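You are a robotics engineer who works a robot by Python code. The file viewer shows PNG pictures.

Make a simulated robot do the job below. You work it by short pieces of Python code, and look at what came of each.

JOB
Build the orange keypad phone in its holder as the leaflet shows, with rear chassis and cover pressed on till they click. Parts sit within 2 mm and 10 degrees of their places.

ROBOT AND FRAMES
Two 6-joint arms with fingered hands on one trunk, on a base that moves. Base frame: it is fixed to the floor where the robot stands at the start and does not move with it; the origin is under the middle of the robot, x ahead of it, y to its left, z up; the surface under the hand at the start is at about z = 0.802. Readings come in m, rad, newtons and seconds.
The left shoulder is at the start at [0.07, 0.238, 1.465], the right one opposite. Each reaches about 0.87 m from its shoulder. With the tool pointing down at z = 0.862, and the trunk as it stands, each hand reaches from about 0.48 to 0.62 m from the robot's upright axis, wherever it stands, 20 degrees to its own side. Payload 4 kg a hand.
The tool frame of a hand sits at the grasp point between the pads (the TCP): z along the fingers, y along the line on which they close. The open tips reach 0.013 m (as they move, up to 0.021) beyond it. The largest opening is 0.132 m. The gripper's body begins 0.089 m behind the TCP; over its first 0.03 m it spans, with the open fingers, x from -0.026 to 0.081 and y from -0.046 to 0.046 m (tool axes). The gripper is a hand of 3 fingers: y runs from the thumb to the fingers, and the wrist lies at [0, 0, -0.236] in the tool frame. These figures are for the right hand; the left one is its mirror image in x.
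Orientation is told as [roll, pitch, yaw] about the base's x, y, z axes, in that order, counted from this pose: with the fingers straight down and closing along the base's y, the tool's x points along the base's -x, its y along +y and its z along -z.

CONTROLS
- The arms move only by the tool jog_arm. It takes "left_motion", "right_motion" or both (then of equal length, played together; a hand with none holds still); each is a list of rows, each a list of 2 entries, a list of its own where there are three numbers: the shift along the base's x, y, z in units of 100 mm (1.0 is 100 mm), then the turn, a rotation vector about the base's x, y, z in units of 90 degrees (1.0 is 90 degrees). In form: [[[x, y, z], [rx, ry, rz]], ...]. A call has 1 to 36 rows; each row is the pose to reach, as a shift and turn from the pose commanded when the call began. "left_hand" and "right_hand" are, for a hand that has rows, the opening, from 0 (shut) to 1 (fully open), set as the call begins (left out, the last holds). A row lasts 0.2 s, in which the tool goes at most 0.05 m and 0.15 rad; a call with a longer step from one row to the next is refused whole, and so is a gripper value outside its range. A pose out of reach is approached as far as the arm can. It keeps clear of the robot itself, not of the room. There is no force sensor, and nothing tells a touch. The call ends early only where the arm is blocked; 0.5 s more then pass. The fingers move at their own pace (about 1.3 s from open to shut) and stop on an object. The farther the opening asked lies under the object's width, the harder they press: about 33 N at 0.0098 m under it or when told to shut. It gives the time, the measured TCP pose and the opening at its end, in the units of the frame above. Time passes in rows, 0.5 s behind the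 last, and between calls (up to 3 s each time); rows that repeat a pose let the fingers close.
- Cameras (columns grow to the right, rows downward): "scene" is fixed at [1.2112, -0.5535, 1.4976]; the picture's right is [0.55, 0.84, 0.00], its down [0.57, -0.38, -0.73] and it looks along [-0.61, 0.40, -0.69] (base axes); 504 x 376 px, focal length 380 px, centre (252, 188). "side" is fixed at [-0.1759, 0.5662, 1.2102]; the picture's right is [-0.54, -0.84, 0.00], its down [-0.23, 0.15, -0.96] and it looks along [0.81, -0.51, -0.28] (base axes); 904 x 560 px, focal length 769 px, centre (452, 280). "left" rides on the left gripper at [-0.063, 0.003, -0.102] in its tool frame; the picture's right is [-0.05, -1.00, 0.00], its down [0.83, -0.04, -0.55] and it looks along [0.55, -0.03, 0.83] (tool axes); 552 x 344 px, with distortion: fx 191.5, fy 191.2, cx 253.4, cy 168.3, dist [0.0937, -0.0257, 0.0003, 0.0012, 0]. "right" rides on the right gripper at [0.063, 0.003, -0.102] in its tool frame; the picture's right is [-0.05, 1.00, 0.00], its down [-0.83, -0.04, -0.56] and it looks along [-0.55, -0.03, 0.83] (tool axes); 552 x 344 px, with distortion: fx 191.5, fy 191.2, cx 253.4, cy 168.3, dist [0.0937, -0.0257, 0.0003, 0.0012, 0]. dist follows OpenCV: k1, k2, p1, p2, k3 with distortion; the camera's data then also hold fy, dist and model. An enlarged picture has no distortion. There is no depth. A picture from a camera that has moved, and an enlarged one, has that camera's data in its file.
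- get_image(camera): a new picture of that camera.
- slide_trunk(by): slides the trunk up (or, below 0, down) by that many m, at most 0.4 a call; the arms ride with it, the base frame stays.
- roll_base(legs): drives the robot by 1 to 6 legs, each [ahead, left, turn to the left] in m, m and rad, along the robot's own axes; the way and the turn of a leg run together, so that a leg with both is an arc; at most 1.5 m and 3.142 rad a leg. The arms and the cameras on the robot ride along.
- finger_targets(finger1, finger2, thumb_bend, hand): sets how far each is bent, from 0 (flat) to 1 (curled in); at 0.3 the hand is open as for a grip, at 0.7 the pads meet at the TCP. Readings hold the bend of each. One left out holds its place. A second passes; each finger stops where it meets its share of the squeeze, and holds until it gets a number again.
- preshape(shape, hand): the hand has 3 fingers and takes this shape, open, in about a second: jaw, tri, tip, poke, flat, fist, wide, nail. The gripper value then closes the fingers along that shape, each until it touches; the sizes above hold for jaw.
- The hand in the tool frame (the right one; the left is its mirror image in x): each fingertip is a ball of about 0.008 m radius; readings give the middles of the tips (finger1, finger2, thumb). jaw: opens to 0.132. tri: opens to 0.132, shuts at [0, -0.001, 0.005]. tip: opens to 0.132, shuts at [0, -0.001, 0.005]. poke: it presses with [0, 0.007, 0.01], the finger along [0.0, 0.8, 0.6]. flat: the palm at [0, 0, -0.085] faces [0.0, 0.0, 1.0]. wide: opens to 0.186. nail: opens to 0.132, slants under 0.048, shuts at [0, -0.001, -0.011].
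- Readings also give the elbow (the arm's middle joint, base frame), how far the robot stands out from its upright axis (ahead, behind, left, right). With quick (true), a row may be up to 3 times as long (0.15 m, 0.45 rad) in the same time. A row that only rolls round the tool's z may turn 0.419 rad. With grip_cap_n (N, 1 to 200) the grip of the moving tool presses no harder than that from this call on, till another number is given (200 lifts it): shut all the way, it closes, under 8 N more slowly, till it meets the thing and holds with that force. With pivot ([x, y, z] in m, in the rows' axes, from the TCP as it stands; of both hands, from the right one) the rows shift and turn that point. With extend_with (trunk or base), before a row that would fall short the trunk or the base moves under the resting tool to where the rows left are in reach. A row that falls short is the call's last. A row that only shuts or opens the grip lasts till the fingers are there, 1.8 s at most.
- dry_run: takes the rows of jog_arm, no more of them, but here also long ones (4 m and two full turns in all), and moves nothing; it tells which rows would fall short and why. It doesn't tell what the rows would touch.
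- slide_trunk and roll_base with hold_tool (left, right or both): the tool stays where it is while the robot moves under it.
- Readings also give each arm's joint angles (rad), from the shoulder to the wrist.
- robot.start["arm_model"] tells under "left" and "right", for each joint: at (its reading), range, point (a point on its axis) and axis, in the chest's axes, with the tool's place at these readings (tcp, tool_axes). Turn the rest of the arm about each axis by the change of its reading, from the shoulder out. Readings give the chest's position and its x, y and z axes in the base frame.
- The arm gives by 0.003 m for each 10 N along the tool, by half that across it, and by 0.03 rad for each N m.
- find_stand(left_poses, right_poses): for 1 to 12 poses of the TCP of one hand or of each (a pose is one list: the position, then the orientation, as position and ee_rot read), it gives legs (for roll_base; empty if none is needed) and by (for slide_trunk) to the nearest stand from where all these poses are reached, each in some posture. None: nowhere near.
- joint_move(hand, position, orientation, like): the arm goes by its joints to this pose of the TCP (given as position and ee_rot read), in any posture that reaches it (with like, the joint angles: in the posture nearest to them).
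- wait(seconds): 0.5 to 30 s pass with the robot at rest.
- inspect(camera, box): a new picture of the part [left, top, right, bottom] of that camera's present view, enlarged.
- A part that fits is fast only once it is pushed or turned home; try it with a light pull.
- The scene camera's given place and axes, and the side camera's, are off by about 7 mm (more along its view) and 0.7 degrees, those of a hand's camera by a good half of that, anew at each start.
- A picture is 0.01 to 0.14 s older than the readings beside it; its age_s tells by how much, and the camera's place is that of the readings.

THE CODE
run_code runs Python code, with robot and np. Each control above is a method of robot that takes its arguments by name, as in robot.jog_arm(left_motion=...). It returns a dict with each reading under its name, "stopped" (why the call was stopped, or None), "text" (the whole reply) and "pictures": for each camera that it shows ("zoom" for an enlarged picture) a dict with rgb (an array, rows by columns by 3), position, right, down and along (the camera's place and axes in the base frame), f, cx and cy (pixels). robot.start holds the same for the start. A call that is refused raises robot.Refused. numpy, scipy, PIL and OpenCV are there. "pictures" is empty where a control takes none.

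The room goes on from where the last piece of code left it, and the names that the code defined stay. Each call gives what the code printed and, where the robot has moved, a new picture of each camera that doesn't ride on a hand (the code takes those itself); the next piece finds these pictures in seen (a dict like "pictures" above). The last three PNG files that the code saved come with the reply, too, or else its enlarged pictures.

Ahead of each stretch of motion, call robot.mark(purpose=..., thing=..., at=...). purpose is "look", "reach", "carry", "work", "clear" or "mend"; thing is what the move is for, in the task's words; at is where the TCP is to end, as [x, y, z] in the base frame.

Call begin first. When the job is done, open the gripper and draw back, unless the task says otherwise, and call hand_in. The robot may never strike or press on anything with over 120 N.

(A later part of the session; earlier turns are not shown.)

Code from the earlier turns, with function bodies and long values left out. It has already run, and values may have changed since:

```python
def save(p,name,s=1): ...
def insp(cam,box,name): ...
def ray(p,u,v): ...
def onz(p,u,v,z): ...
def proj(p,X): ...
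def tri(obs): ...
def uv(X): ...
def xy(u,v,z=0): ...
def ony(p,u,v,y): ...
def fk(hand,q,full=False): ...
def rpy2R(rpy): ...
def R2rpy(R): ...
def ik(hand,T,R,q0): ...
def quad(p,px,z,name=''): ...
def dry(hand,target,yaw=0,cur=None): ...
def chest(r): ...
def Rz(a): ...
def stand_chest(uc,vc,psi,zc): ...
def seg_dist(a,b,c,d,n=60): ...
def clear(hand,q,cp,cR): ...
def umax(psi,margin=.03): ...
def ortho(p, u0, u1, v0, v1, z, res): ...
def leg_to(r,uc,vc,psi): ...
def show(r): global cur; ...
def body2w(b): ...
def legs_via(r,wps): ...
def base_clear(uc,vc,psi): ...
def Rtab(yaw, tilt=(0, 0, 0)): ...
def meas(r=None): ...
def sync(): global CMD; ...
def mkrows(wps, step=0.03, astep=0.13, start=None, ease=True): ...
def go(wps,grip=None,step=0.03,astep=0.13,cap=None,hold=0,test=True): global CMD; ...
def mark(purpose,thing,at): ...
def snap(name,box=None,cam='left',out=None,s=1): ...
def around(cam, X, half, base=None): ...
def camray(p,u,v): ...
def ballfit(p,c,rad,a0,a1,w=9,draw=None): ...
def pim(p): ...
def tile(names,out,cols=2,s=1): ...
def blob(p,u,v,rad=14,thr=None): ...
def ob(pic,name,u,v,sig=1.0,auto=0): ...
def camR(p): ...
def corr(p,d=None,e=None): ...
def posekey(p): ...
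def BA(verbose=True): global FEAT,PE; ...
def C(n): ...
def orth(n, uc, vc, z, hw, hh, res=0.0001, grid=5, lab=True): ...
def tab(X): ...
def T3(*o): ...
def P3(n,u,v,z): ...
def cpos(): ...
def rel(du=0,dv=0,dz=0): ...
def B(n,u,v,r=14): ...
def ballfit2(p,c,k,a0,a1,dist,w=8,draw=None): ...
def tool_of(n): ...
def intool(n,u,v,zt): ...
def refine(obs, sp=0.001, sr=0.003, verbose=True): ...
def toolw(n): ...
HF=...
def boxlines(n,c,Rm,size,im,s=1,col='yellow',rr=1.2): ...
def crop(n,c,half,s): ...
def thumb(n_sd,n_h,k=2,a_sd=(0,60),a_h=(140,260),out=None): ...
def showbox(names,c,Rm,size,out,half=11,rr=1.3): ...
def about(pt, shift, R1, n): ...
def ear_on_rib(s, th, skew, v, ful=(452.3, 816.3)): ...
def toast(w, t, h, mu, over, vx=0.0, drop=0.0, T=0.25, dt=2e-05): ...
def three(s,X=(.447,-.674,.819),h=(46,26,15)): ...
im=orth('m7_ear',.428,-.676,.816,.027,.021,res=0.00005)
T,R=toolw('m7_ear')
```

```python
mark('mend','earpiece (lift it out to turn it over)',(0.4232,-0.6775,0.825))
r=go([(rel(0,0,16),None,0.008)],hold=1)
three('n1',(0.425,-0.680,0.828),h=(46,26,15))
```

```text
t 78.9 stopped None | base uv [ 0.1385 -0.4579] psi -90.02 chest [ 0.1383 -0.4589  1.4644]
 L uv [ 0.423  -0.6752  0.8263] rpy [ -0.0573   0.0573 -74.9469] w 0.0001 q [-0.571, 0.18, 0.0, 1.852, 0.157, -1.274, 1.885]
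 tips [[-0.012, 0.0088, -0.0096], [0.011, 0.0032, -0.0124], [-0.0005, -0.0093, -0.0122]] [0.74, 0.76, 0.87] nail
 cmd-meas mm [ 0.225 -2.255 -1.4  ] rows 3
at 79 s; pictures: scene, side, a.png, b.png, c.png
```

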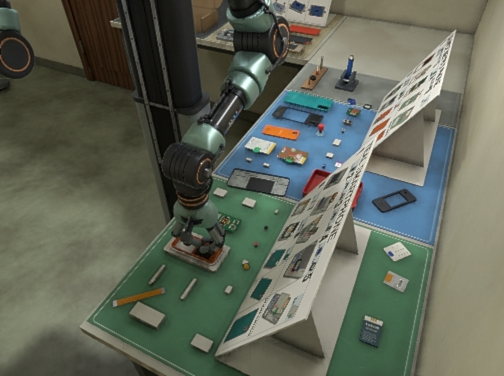

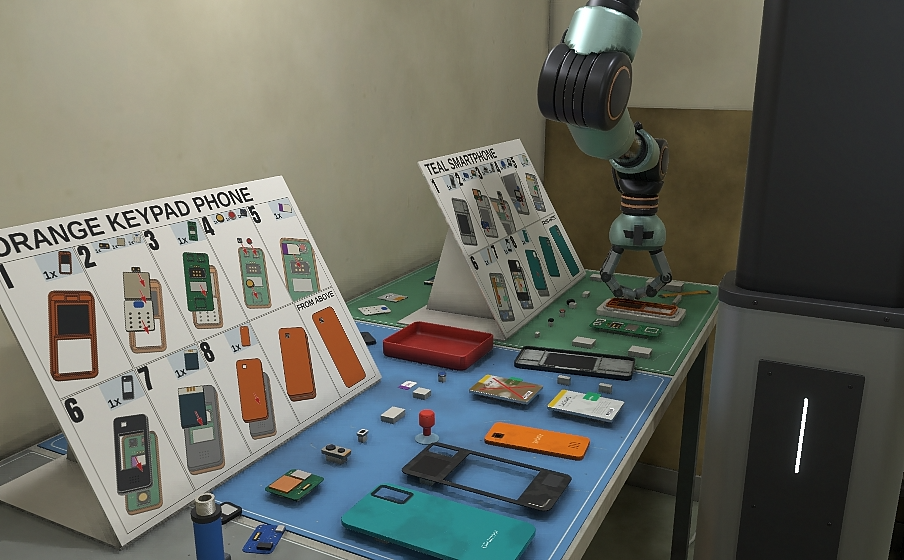

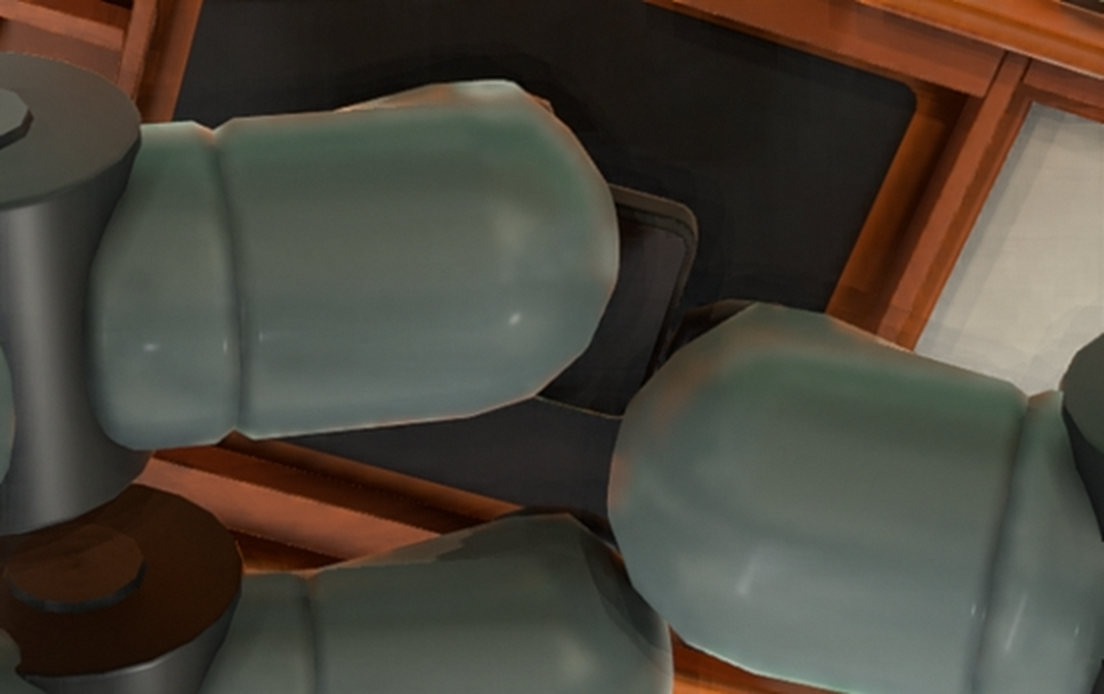

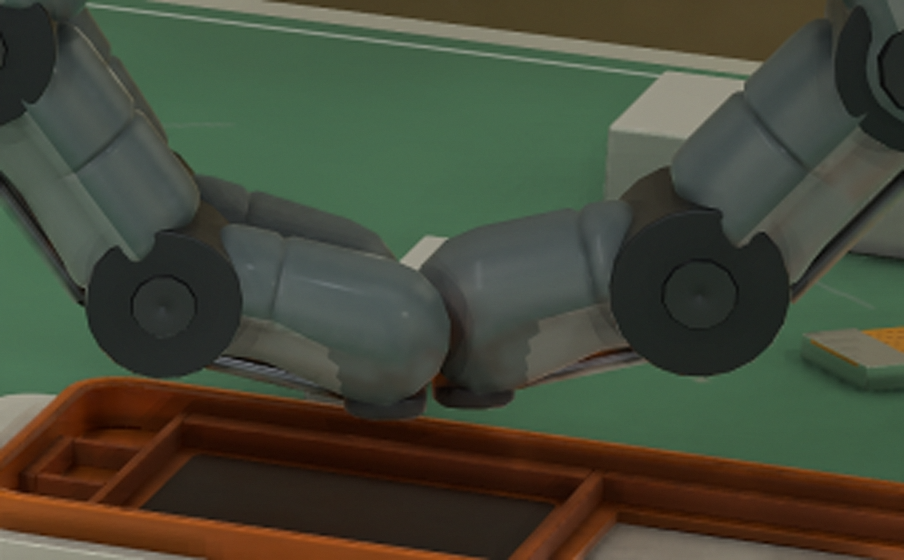

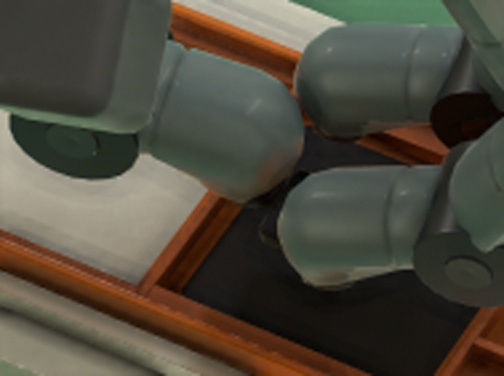

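```python
snap('n1_full',None,out='a.png',s=2)
snap('n1_blk',around('side',(.41,-.82,.81),50),cam='side',out='b.png')
snap('n1_blksc',around('scene',(.43,-.80,.81),60),cam='scene',out='c.png')
try:
    import mujoco; print(mujoco.__version__)
except Exception as e: print(e)
```

```text
3.10.0
at 79 s; pictures: a.png, b.png, c.png
```

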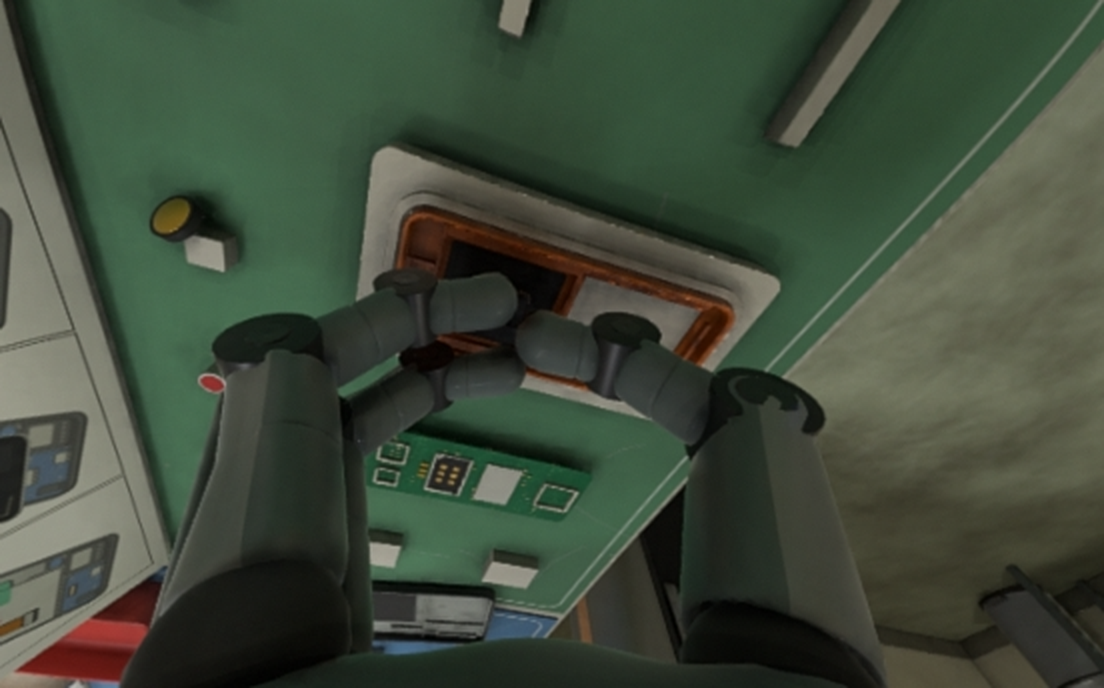

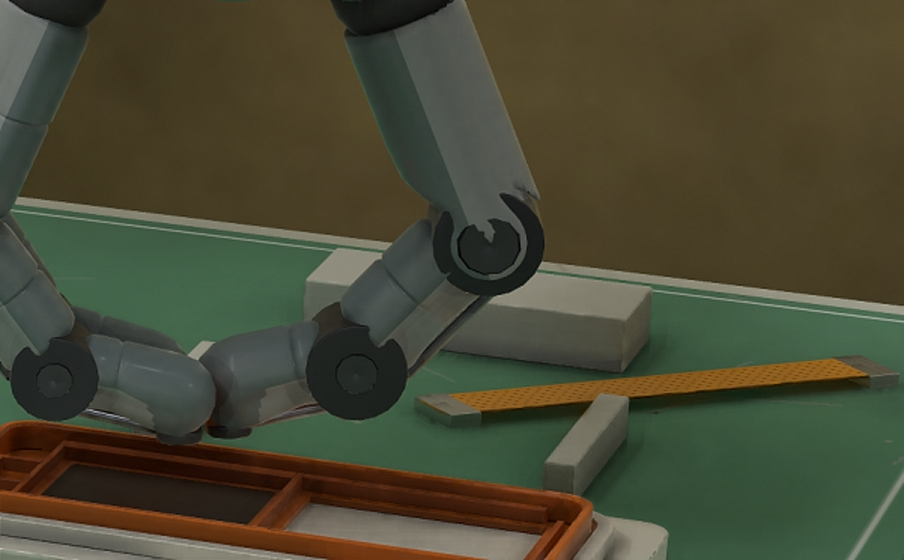

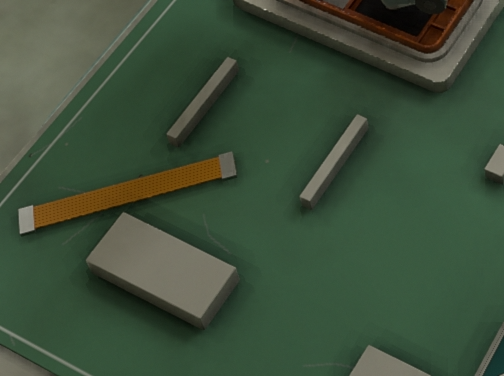

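```python
for a,b in [((305,281),(238,268)),((335,250),(204,317)),((622,318),(122,212)),((651,288),(87,259))]:
    print(T3(('n1_blk',*a),('n1_blksc',*b)))
# part in tool frame
for u,v in [(693,235),(650,375),(625,415),(545,398),(620,208)]:
    print(intool('n1_ear',u/2,v/2,-5.0))
for h in (10.5,11,12,13):
    print(h,[toast(6.2,2.5,h,mu,o,vx=10) for mu in (.3,.6,1.0) for o in (.1,.6)])
```

```text
(array([ 440.82, -839.27,  813.49]), array([0.24, 0.24]))
(array([ 440.87, -865.82,  813.62]), array([0.34, 0.34]))
(array([ 375.27, -839.66,  814.33]), array([0.74, 0.74]))
(array([ 375.01, -866.18,  813.86]), array([0.18, 0.18]))
[-11.0083  -3.1133  -5.    ]
[-2.9513 -1.5798 -5.    ]
[-0.4986 -0.4705 -5.    ]
[-1.3169  3.6573 -5.    ]
[-12.2979   0.5209  -5.    ]
10.5 [(180, np.float64(6.4)), (180, np.float64(8.1)), (180, np.float64(7.0)), (180, np.float64(7.1)), (180, np.float64(6.1)), (180, np.float64(5.8))]
11 [(180, np.float64(6.8)), (180, np.float64(9.2)), (180, np.float64(7.2)), (180, np.float64(7.3)), (180, np.float64(6.1)), (180, np.float64(5.7))]
12 [(180, np.float64(8.4)), (180, np.float64(8.1)), (180, np.float64(7.5)), (180, np.float64(7.3)), (180, np.float64(5.9)), (180, np.float64(5.5))]
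13 [(180, np.float64(9.8)), (180, np.float64(6.4)), (180, np.float64(7.6)), (180, np.float64(7.2)), (180, np.float64(5.8)), (180, np.float64(5.5))]
at 79 s; pictures: none, as the robot has not moved
```

```python
mark('mend','earpiece (set it on the block edge to roll it over)',(0.434,-0.8412,0.809))
r=go([((0.425,-0.70,0.832),None),((0.433,-0.825,0.830),Rtab(-77)),((0.434,-0.8412,0.820),None,0.012),((0.434,-0.8412,0.8135),None,0.006)],hold=1)
three('n2',(0.44,-0.846,0.815),h=(60,26,18))
```

```text
t 81.6 stopped None | base uv [ 0.1385 -0.4579] psi -90.02 chest [ 0.1394 -0.4597  1.4643]
 L uv [ 0.4342 -0.8395  0.8143] rpy [ -0.1146   0.     -76.6085] w 0.0001 q [-0.066, 0.145, 0.0, 1.426, 0.148, -1.358, 1.78]
 tips [[-0.012, 0.0088, -0.0096], [0.011, 0.0032, -0.0124], [-0.0005, -0.0093, -0.0122]] [0.74, 0.76, 0.87] nail
 cmd-meas mm [-0.2053 -1.6587 -0.8   ] rows 11
at 82 s; pictures: scene, side, a.png, b.png, c.png
```

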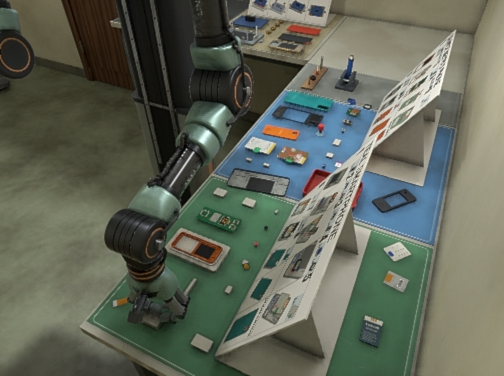

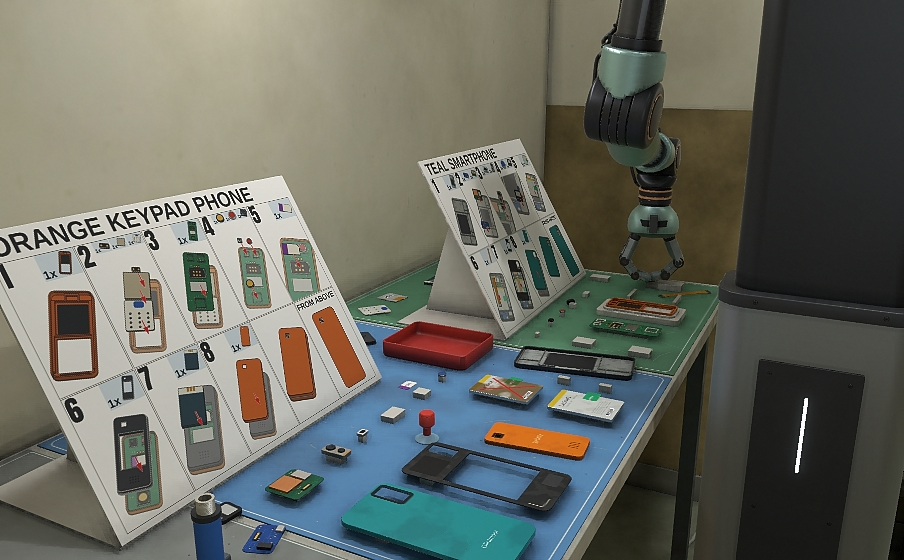

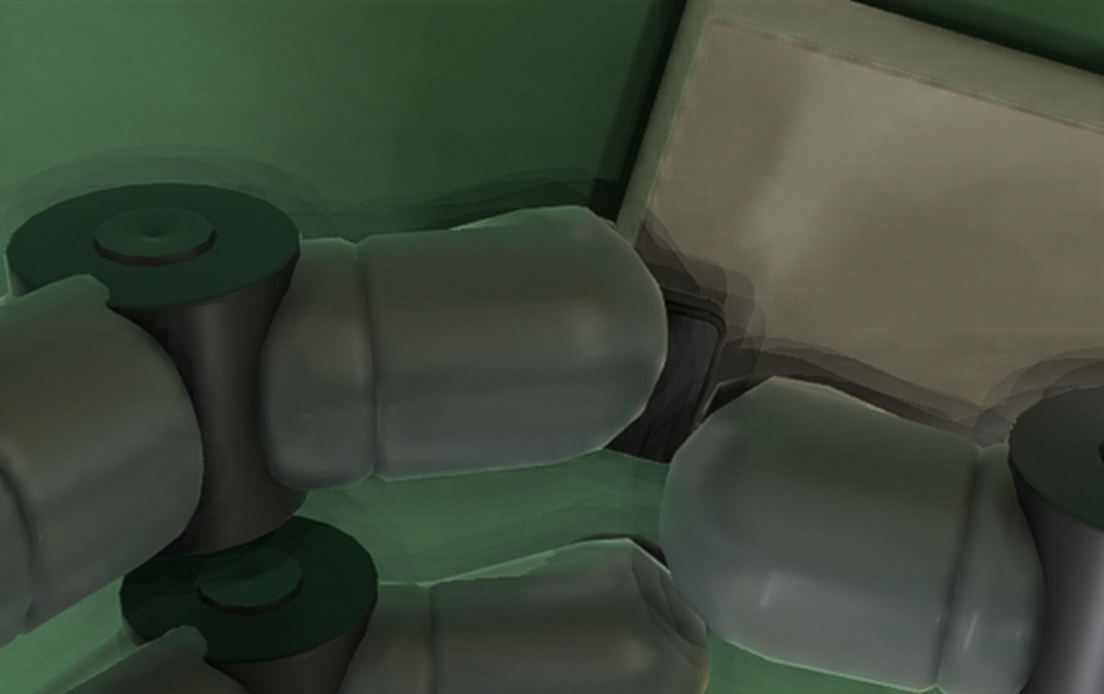

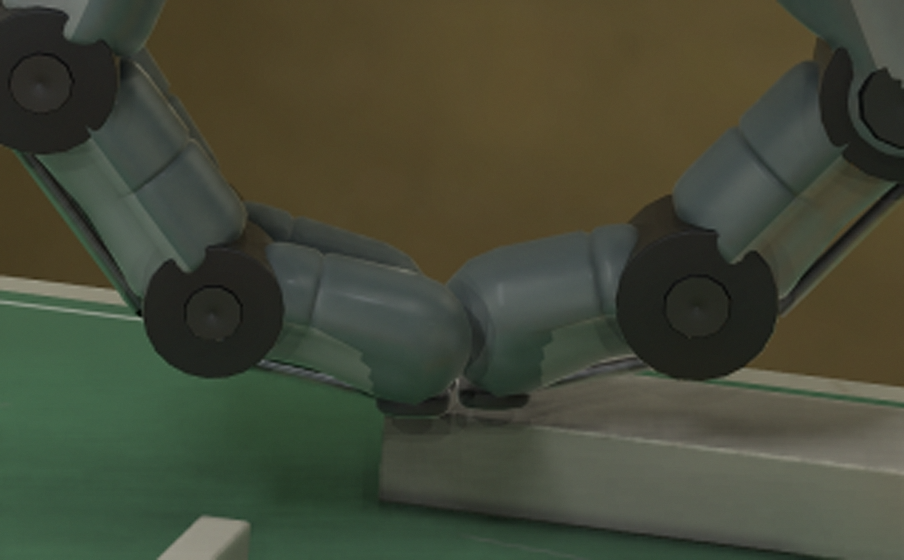

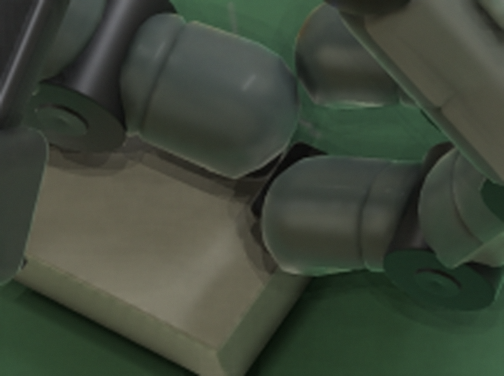

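```python
orth('n2_ear',.436,-.850,.8136,.022,.020,res=0.00005).save('a.png')
T,R=toolw('n2_ear'); print(tab(T)); 
for q in [(-6.4,1.1,-3.7),(-11.0,-3.1,-5),(-.5,-.47,-5)]: print(tab(T+R@np.array(q)/1000))
c=thumb('n2_sd','n2_ear',a_sd=(215,290),a_h=(130,220),out='b.png')
```

```text
[ 433.15 -839.85  814.01]
[ 435.68 -845.83  817.72]
[ 432.64 -851.26  819.02]
[ 432.8  -840.44  819.01]
ball 2 (array([ 425.32, -842.52,  826.05]), array([0.2, 0.2])) fit 2.33 1.55 from readings [ 424.2  -842.45  826.21]
b.png tile size 904 560
at 82 s; pictures: a.png, b.png
```

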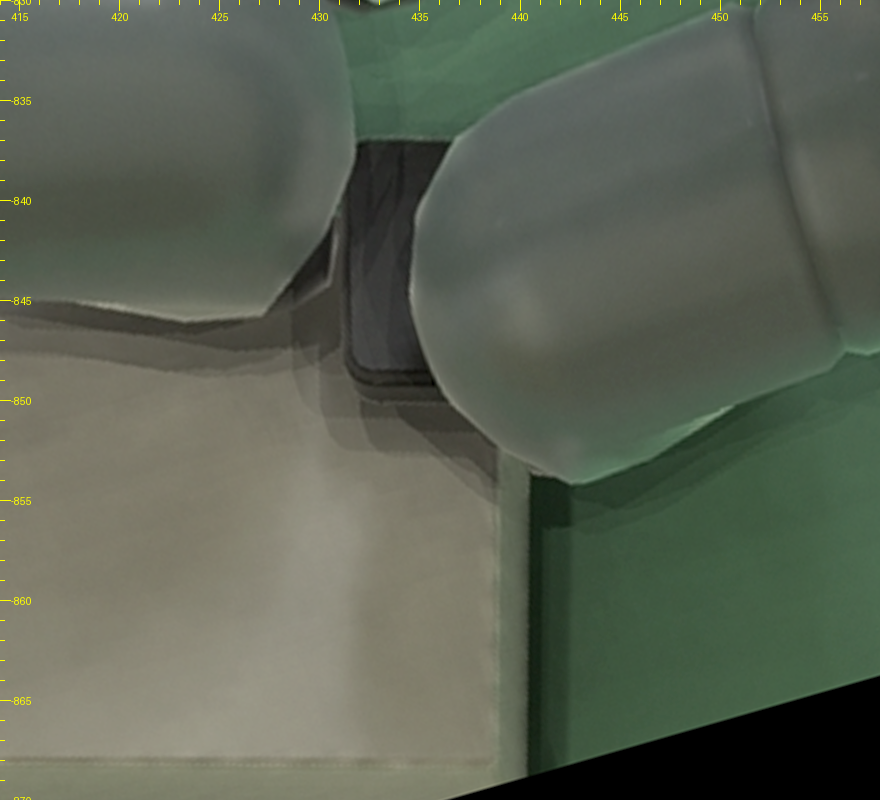

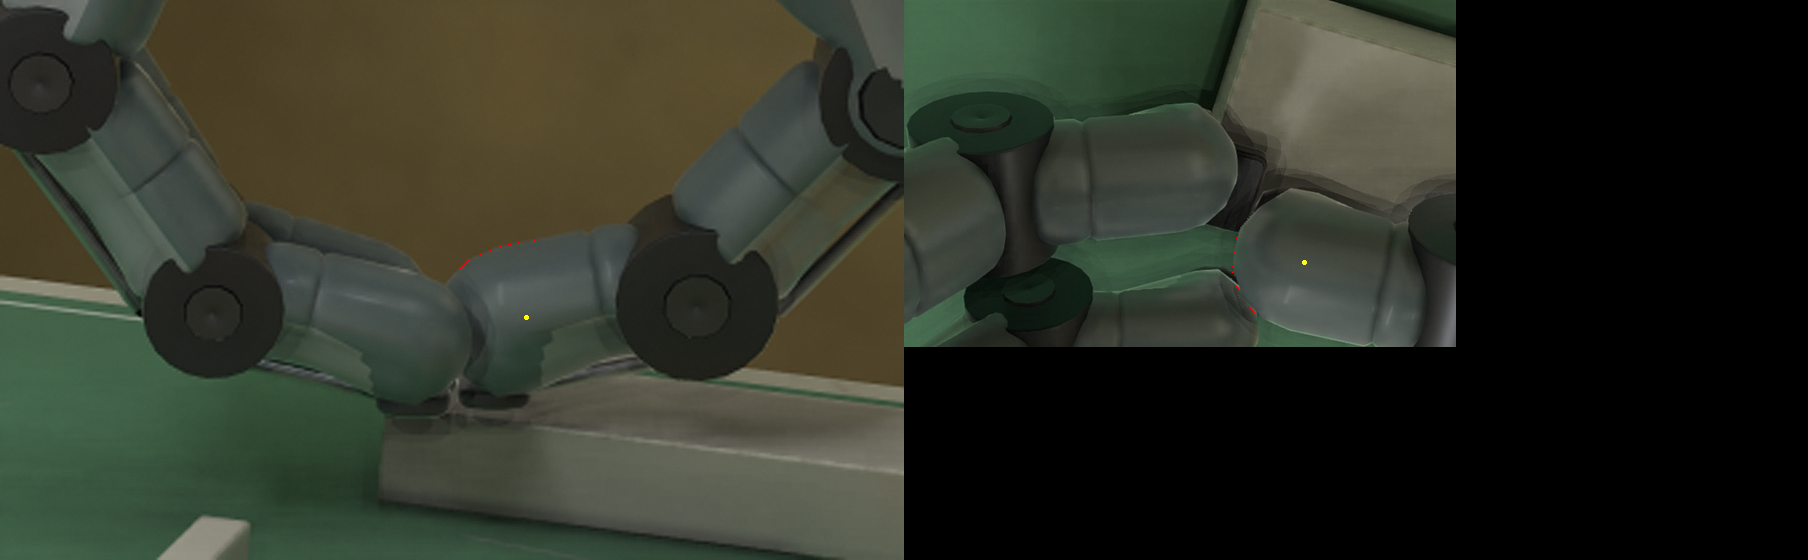

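```python
r=go([(rel(0.8,0,-3.9),None,0.002)],hold=1)
r=go([(rel(0,0,0),None),(rel(0,0,0),None),(rel(0,0,0),None),(rel(6,-6,0.3),Rtab(-90),0.005)],grip=0.2,hold=1)
three('n3',(0.44,-0.846,0.815),h=(60,26,18))
```

```text
t 82.2 stopped None | base uv [ 0.1385 -0.4579] psi -90.02 chest [ 0.1375 -0.4583  1.4643]
 L uv [ 0.4334 -0.8414  0.8125] rpy [ -0.1146  -0.1146 -76.6085] w 0.0001 q [-0.063, 0.145, 0.0, 1.414, 0.15, -1.347, 1.778]
 tips [[-0.0118, 0.0084, -0.0104], [0.011, 0.0032, -0.0124], [-0.0005, -0.0093, -0.0122]] [0.74, 0.76, 0.87] nail
 cmd-meas mm [ 1.4407  0.1646 -2.9   ] rows 3
t 84.9 stopped None | base uv [ 0.1385 -0.4577] psi -90.02 chest [ 0.1379 -0.4588  1.4641]
 L uv [ 0.4403 -0.8464  0.8116] rpy [ -0.2865   0.1719 -89.9584] w 0.0269 q [-0.04, 0.161, 0.0, 1.384, 0.169, -1.347, 1.539]
 tips [[-0.0121, 0.0207, -0.0111], [0.0109, 0.0203, -0.011], [0.0008, -0.0226, -0.0118]] [0.67, 0.68, 0.5] nail
 cmd-meas mm [ 0.5316 -0.82   -1.7   ] rows 6
at 85 s; pictures: scene, side, a.png, b.png, c.png
```

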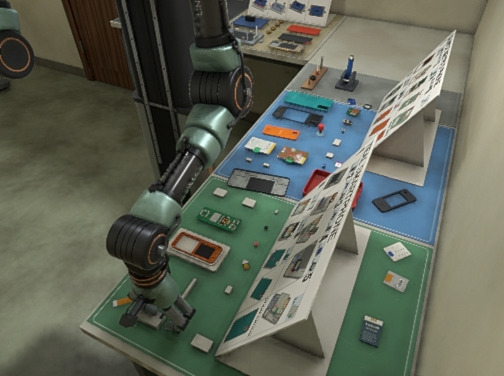

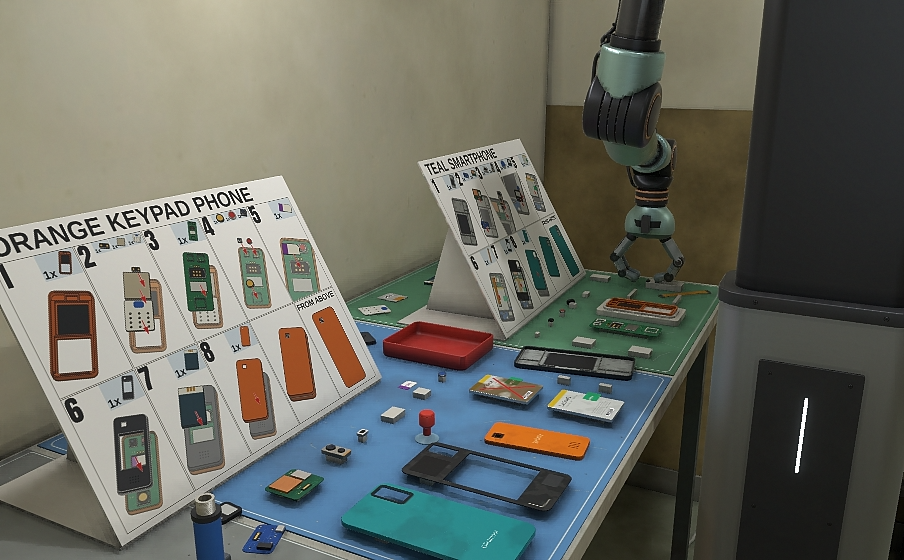

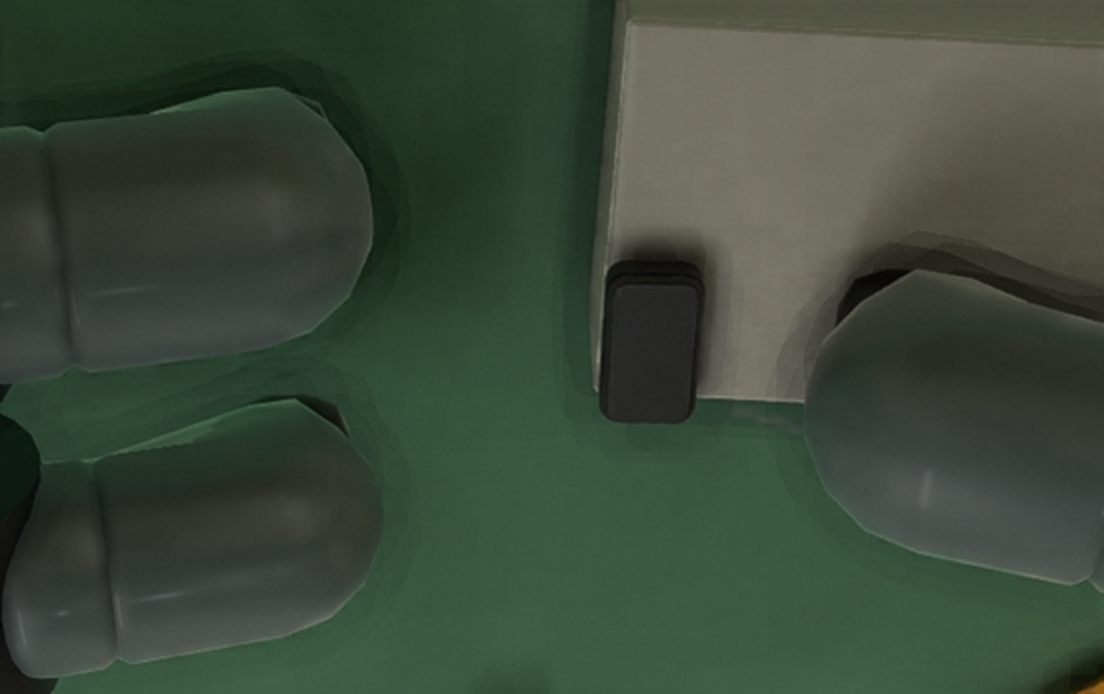

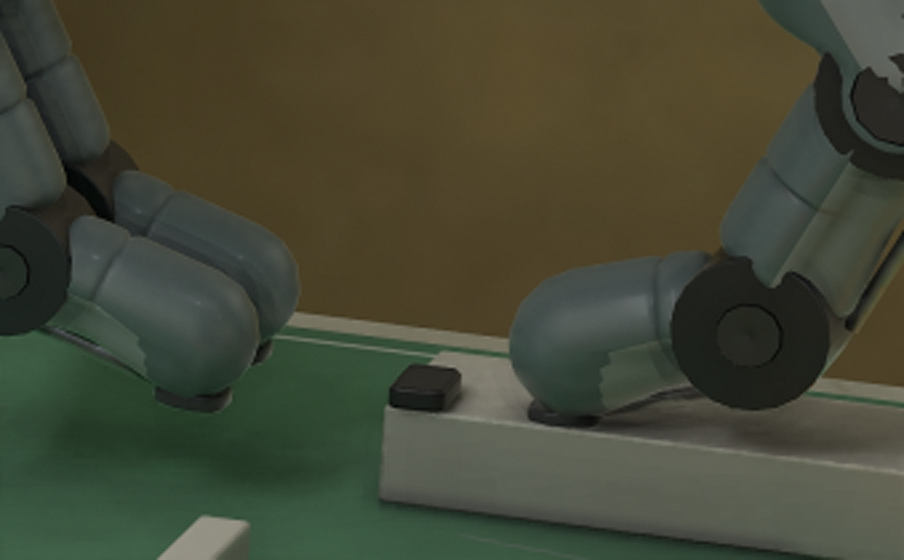

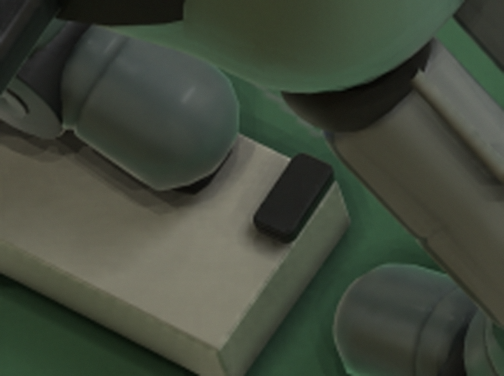

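```python
orth('n3_ear',.436,-.848,.8150,.022,.016,res=0.00005).save('d.png')
print(P3('n3_ear',652/2,350/2,.816), P3('n3_ear',836/2,325/2,.8143), P3('n3_ear',895/2,268/2,.8143))
mark('mend','earpiece (roll it over the block edge)',(0.4555,-0.8472,0.8099))
r=go([(rel(7.5,0,0),None,0.004),(rel(15,0,0),None,0.0016)],hold=1)
three('n4',(0.447,-0.846,0.807),h=(60,26,18))
```

```text
[ 436.3  -845.92  816.  ] [ 423.91 -847.44  814.3 ] [ 420.66 -852.03  814.3 ]
t 86.6 stopped None | base uv [ 0.1385 -0.4579] psi -90.02 chest [ 0.1382 -0.4596  1.4655]
 L uv [ 0.4557 -0.8462  0.8101] rpy [ -0.2865   0.1719 -89.9584] w 0.0269 q [-0.037, 0.195, 0.0, 1.374, 0.206, -1.34, 1.531]
 tips [[-0.0121, 0.0207, -0.0111], [0.0109, 0.0203, -0.011], [0.0002, -0.0229, -0.0122]] [0.67, 0.68, 0.51] nail
 cmd-meas mm [ 0.0975 -0.9866 -0.2   ] rows 8
at 87 s; pictures: scene, side, a.png, b.png, c.png
```

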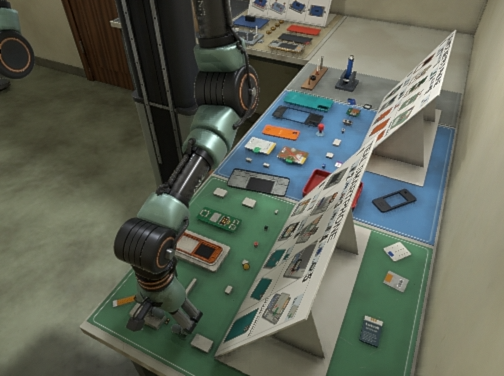

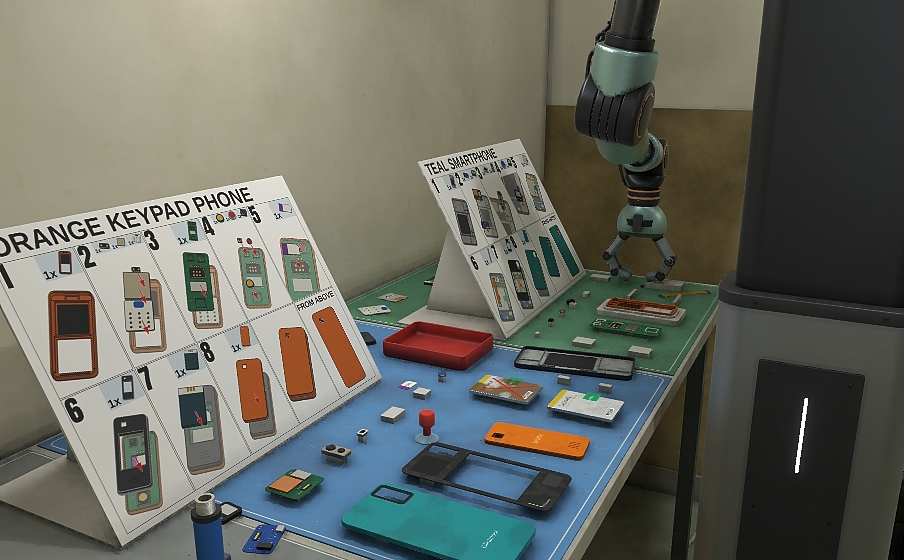

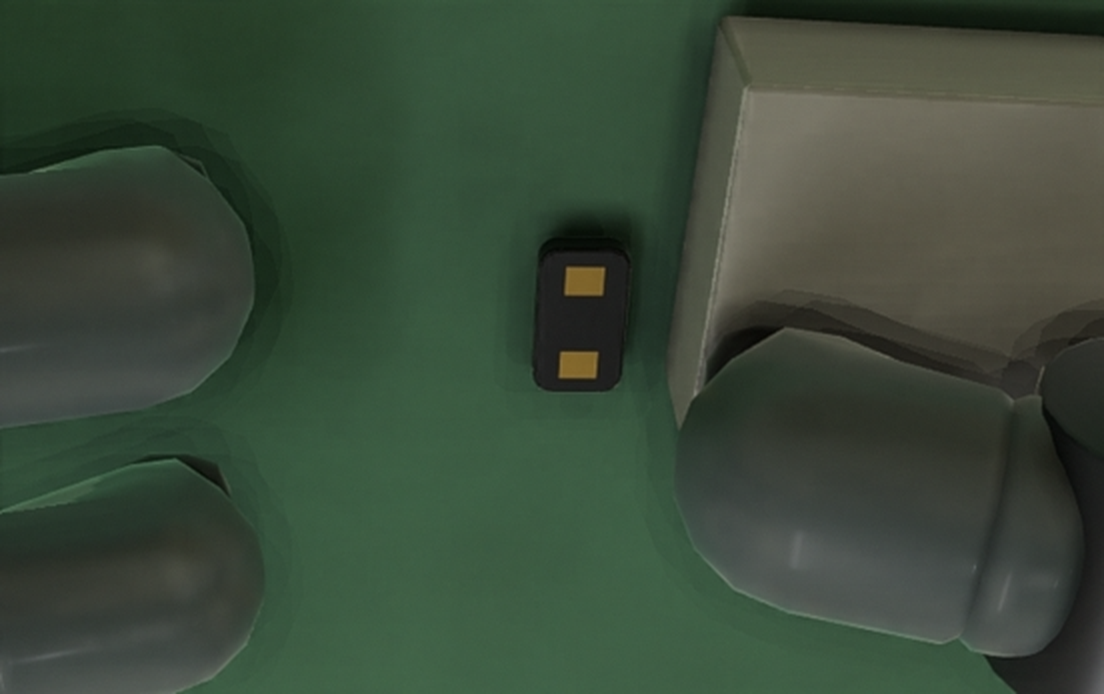

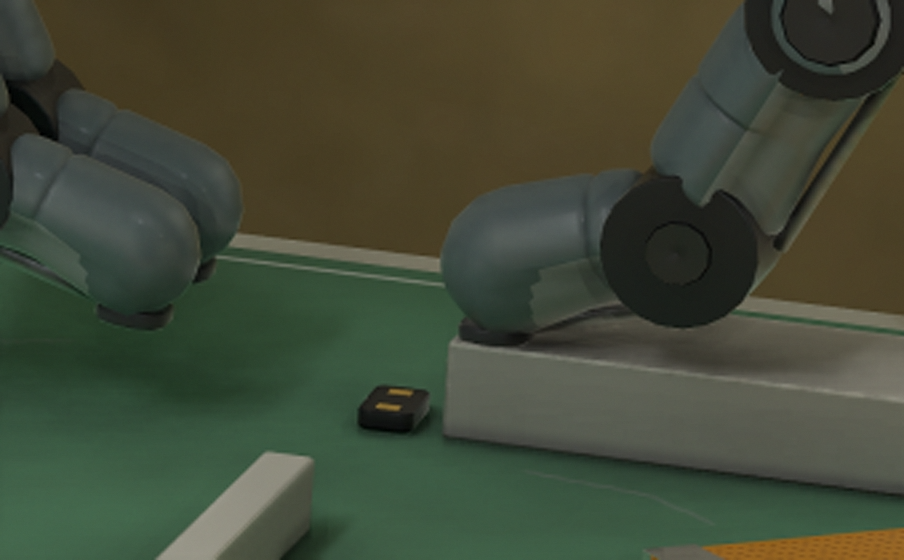

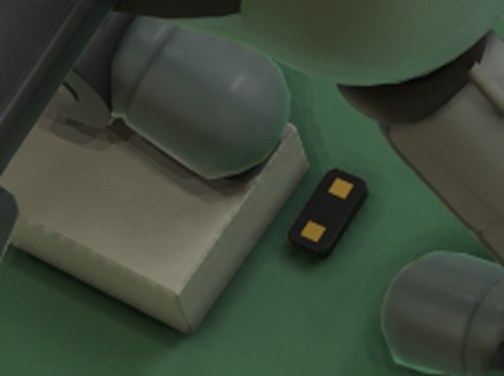

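```python
a=T3(B('n4_ear',585/2,281/2),B('n4_sd',399,392,20),B('n4_sc',313,231,20)); b=T3(B('n4_ear',578/2,365/2),B('n4_sd',388,407,20),B('n4_sc',341,188,20)); print(a,b)
print(T3(B('n4_sd',399,392,20),B('n4_sc',313,231,20)),T3(B('n4_sd',388,407,20),B('n4_sc',341,188,20)))
print('top corner',T3(('n4_sd',449,344),('n4_sc',292,125)),'foot',T3(('n4_sd',444,435),('n4_sc',309,166)))
print('hand cam: pads',P3('n4_ear',*B('n4_ear',585/2,281/2)[1:],.804),P3('n4_ear',*B('n4_ear',578/2,365/2)[1:],.804))
print('top far',P3('n4_ear',749/2,88/2,.8136),'foot far',P3('n4_ear',722/2,17/2,.8016),'foot near',P3('n4_ear',668/2,370/2,.8016))
print(tab(toolw('n4_ear')[0]))
c=thumb('n4_sd','n4_ear',a_sd=(150,270),a_h=(130,220),out='b.png')
```

```text
(array([ 447.63, -848.61,  804.56]), array([0.46, 0.15, 0.45])) (array([ 447.38, -841.66,  804.53]), array([0.49, 0.15, 0.48]))
(array([ 447.59, -848.2 ,  804.74]), array([0.1, 0.1])) (array([ 447.34, -841.23,  804.73]), array([0.09, 0.09]))
top corner (array([ 440.14, -839.65,  813.88]), array([0.4, 0.4])) foot (array([ 440.31, -839.63,  802.61]), array([0.04, 0.04]))
hand cam: pads [ 447.58 -848.84  804.  ] [ 447.34 -841.91  804.  ]
top far [ 440.17 -867.96  813.6 ] foot far [ 440.13 -867.97  801.6 ] foot near [ 440.25 -840.33  801.6 ]
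[ 456.18 -845.63  811.48]
ball 2 (array([ 434.16, -846.08,  823.02]), array([0.2, 0.2])) fit 0.74 0.68 from readings [ 433.34 -845.51  823.8 ]
b.png tile size 904 560
at 87 s; pictures: b.png
```

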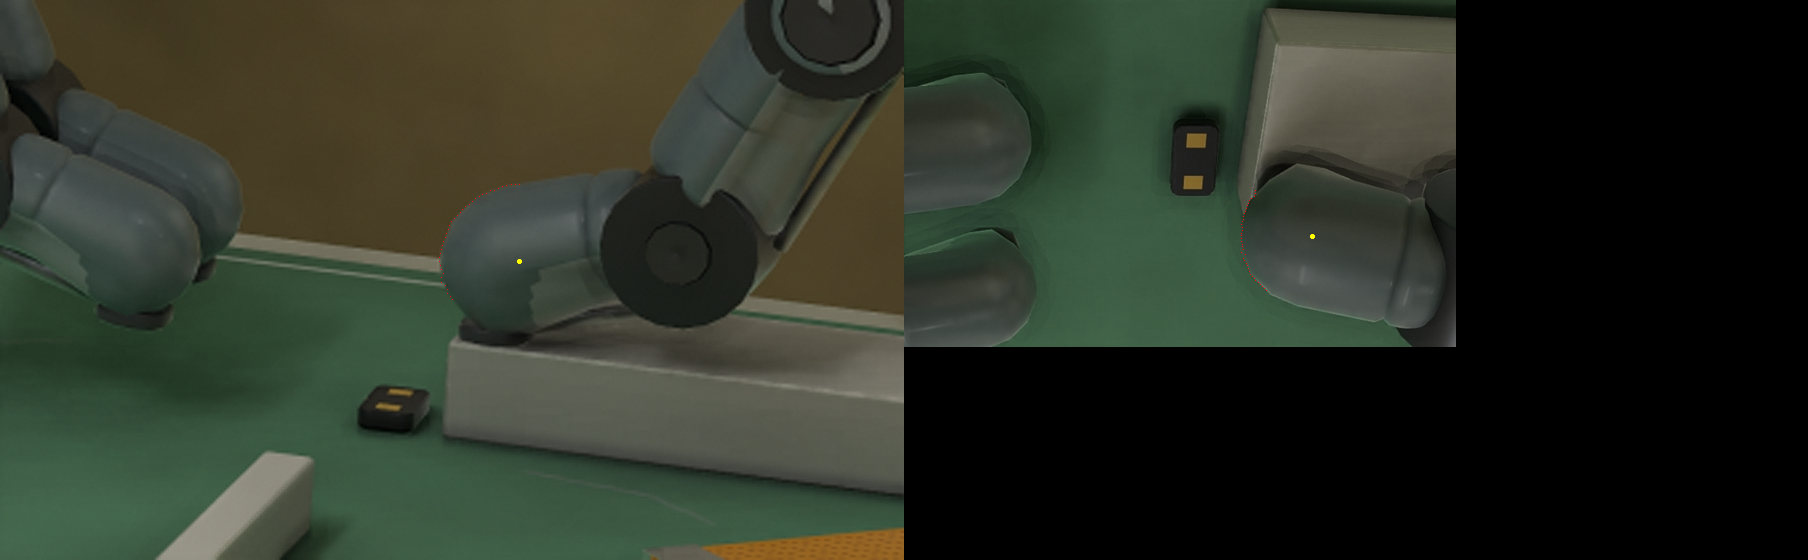

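```python
print('other block corner',P3('n1_blksc',368,346,.8096))
mark('reach','earpiece',(0.4520,-0.8418,0.7975))
r=go([(rel(0,0,4),None)])
r=go([((0.4520,-0.8418,0.8145),Rtab(-145)),((0.4520,-0.8418,0.8145),None),((0.4520,-0.8418,0.8035),None,0.004)],grip=0.08,hold=1)
three('n5',(0.448,-0.845,0.806),h=(50,26,18))
```

```text
other block corner [ 514.27 -843.67  809.6 ]
t 87.1 stopped None | base uv [ 0.1385 -0.4579] psi -90.02 chest [ 0.1382 -0.4596  1.4655]
 L uv [ 0.456  -0.8458  0.8161] rpy [ -0.2865   0.1719 -89.9584] w 0.0269 q [-0.042, 0.197, 0.0, 1.391, 0.208, -1.354, 1.534]
 tips [[-0.0121, 0.0207, -0.0111], [0.0109, 0.0203, -0.011], [0.0002, -0.0229, -0.0122]] [0.67, 0.68, 0.51] nail
 cmd-meas mm [-0.1571 -1.4169 -2.2   ] rows 1
t 89.8 stopped None | base uv [ 0.1385 -0.4579] psi -90.02 chest [ 0.1381 -0.4597  1.4655]
 L uv [ 0.4516 -0.8411  0.8042] rpy [  -0.2865    0.     -144.9624] w 0.0111 q [-0.047, 0.185, 0.0, 1.365, 0.194, -1.325, 0.569]
 tips [[-0.0125, 0.0129, -0.0105], [0.0114, 0.0125, -0.0107], [0.0003, -0.0148, -0.0112]] [0.72, 0.72, 0.57] nail
 cmd-meas mm [ 0.3772 -0.6714 -0.7   ] rows 13
at 90 s; pictures: scene, side, a.png, b.png, c.png
```

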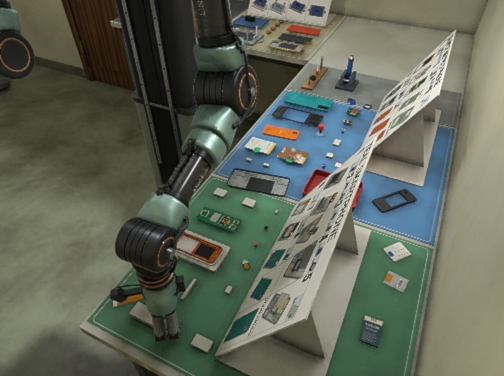

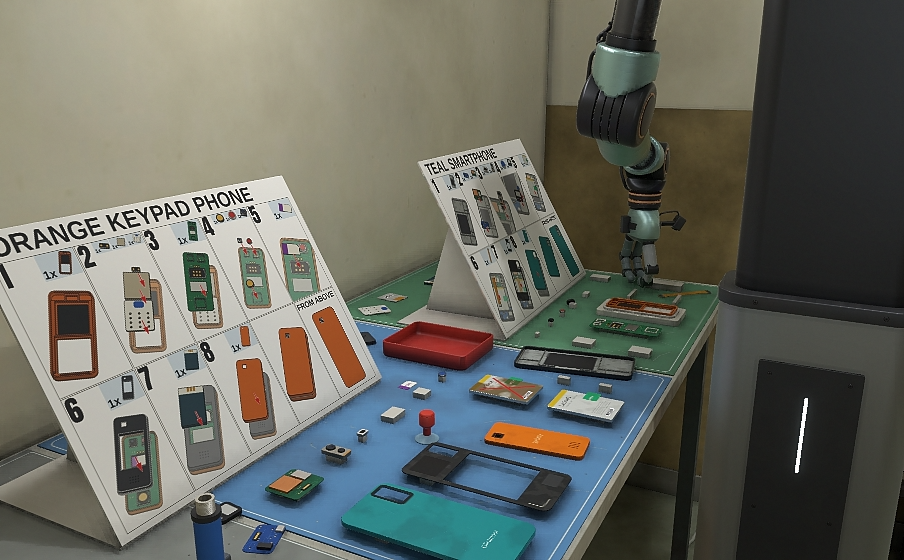

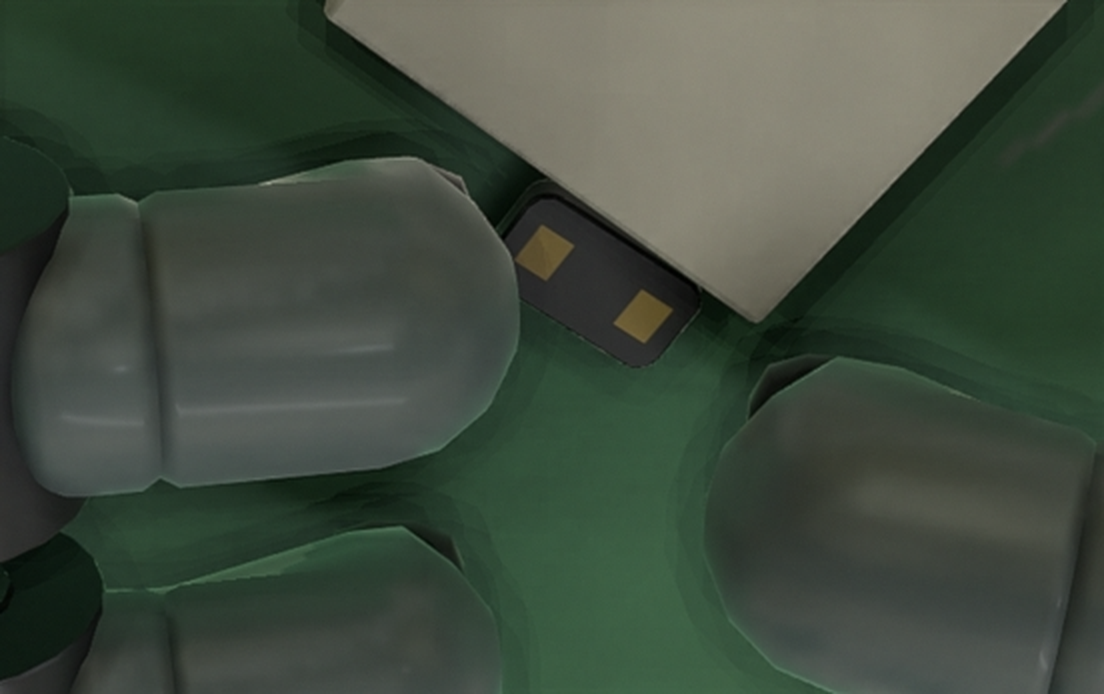

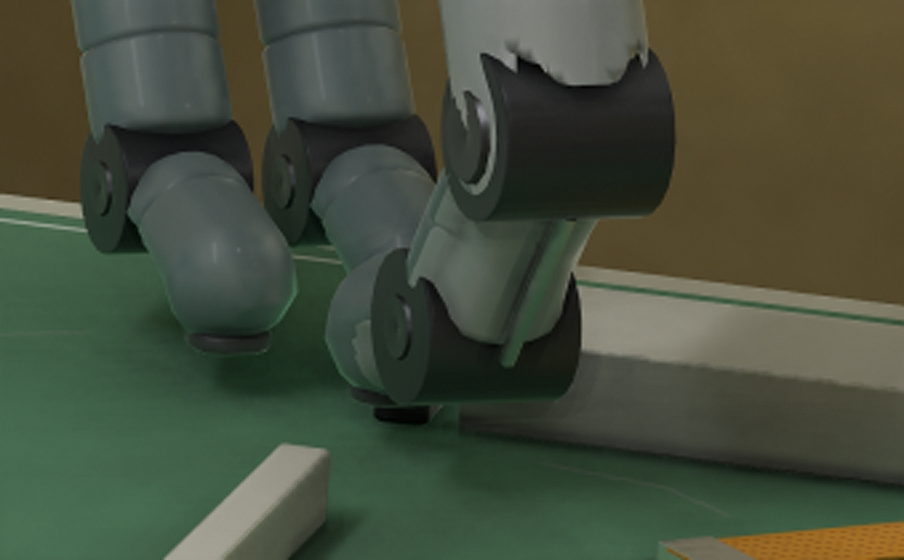

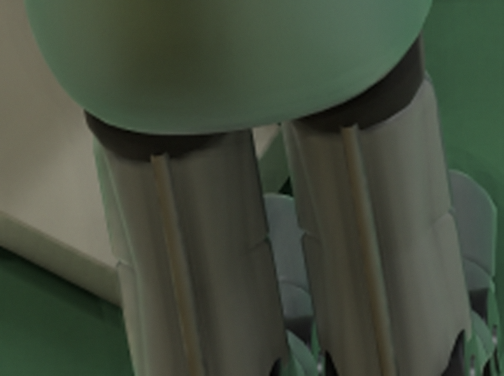

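```python
b1=B('n5_ear',545/2,252/2); b2=B('n5_ear',643/2,316/2)
refine([('n5_ear',(447.6,-848.6,804.5),*b1[1:]),('n5_ear',(447.35,-841.65,804.5),*b2[1:]),('n5_ear',(440.2,-839.8,813.7),757/2,323/2)])
T,R=toolw('n5_ear'); print(tab(T))
zt=(T[2]*1000-804.5); print('zt',zt)
print('pads',intool('n5_ear',*b1[1:],zt),intool('n5_ear',*b2[1:],zt))
print('thumb nail outline',[intool('n5_ear',u/2,v/2,-3.0)[:2].round(1) for u,v in [(748,415),(752,393),(768,367),(805,355),(835,356)]])
print('f1 nail',[intool('n5_ear',u/2,v/2,-3.0)[:2].round(1) for u,v in [(430,163),(460,177),(468,196)]])
print('f2 nail',[intool('n5_ear',u/2,v/2,-3.0)[:2].round(1) for u,v in [(420,528),(453,543),(463,568)]])
```

```text
pose fix [0.44 1.31 1.68] [-0.06 -0.01 -0.03] res [-0.6  0.2 -0.8 -0.5  1.3  0.5]
[ 452.7  -840.72  807.5 ]
zt 2.997694222283144
pads [-8.7072  3.4955  2.9977] [-4.8688 -2.3771  2.9977]
thumb nail outline [array([-2.1, -8.3]), array([-3.6, -8.4]), array([-5.3, -9.1]), array([ -6.2, -11.1]), array([ -6.2, -12.7])]
f1 nail [array([-16.7,   9.9]), array([-16. ,   8.3]), array([-14.9,   7.8])]
f2 nail [array([ 6.5, 10. ]), array([7.5, 8.1]), array([9.3, 7.5])]
at 90 s; pictures: none, as the robot has not moved
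```

```python
r=go([(rel(1.8,-1.3,0),Rtab(-154)),(rel(1.8,-1.3,-6.0),None,0.002)],grip=0.11,hold=1)
three('n6',(0.448,-0.845,0.804),h=(50,26,18))
b1=B('n6_ear',545/2,252/2)
```

```text
t 91.1 stopped None | base uv [ 0.1385 -0.4579] psi -90.02 chest [ 0.1381 -0.4596  1.4655]
 L uv [ 0.4547 -0.8413  0.8003] rpy [  -0.0573   -0.1146 -153.7286] w 0.0143 q [-0.038, 0.185, 0.0, 1.335, 0.192, -1.3, 0.41]
 tips [[-0.0117, 0.0148, -0.0115], [0.0125, 0.015, -0.0108], [0.0004, -0.0168, -0.0122]] [0.71, 0.71, 0.55] nail
 cmd-meas mm [-0.8595 -1.8021 -2.8   ] rows 6
at 91 s; pictures: scene, side, a.png, b.png, c.png
```

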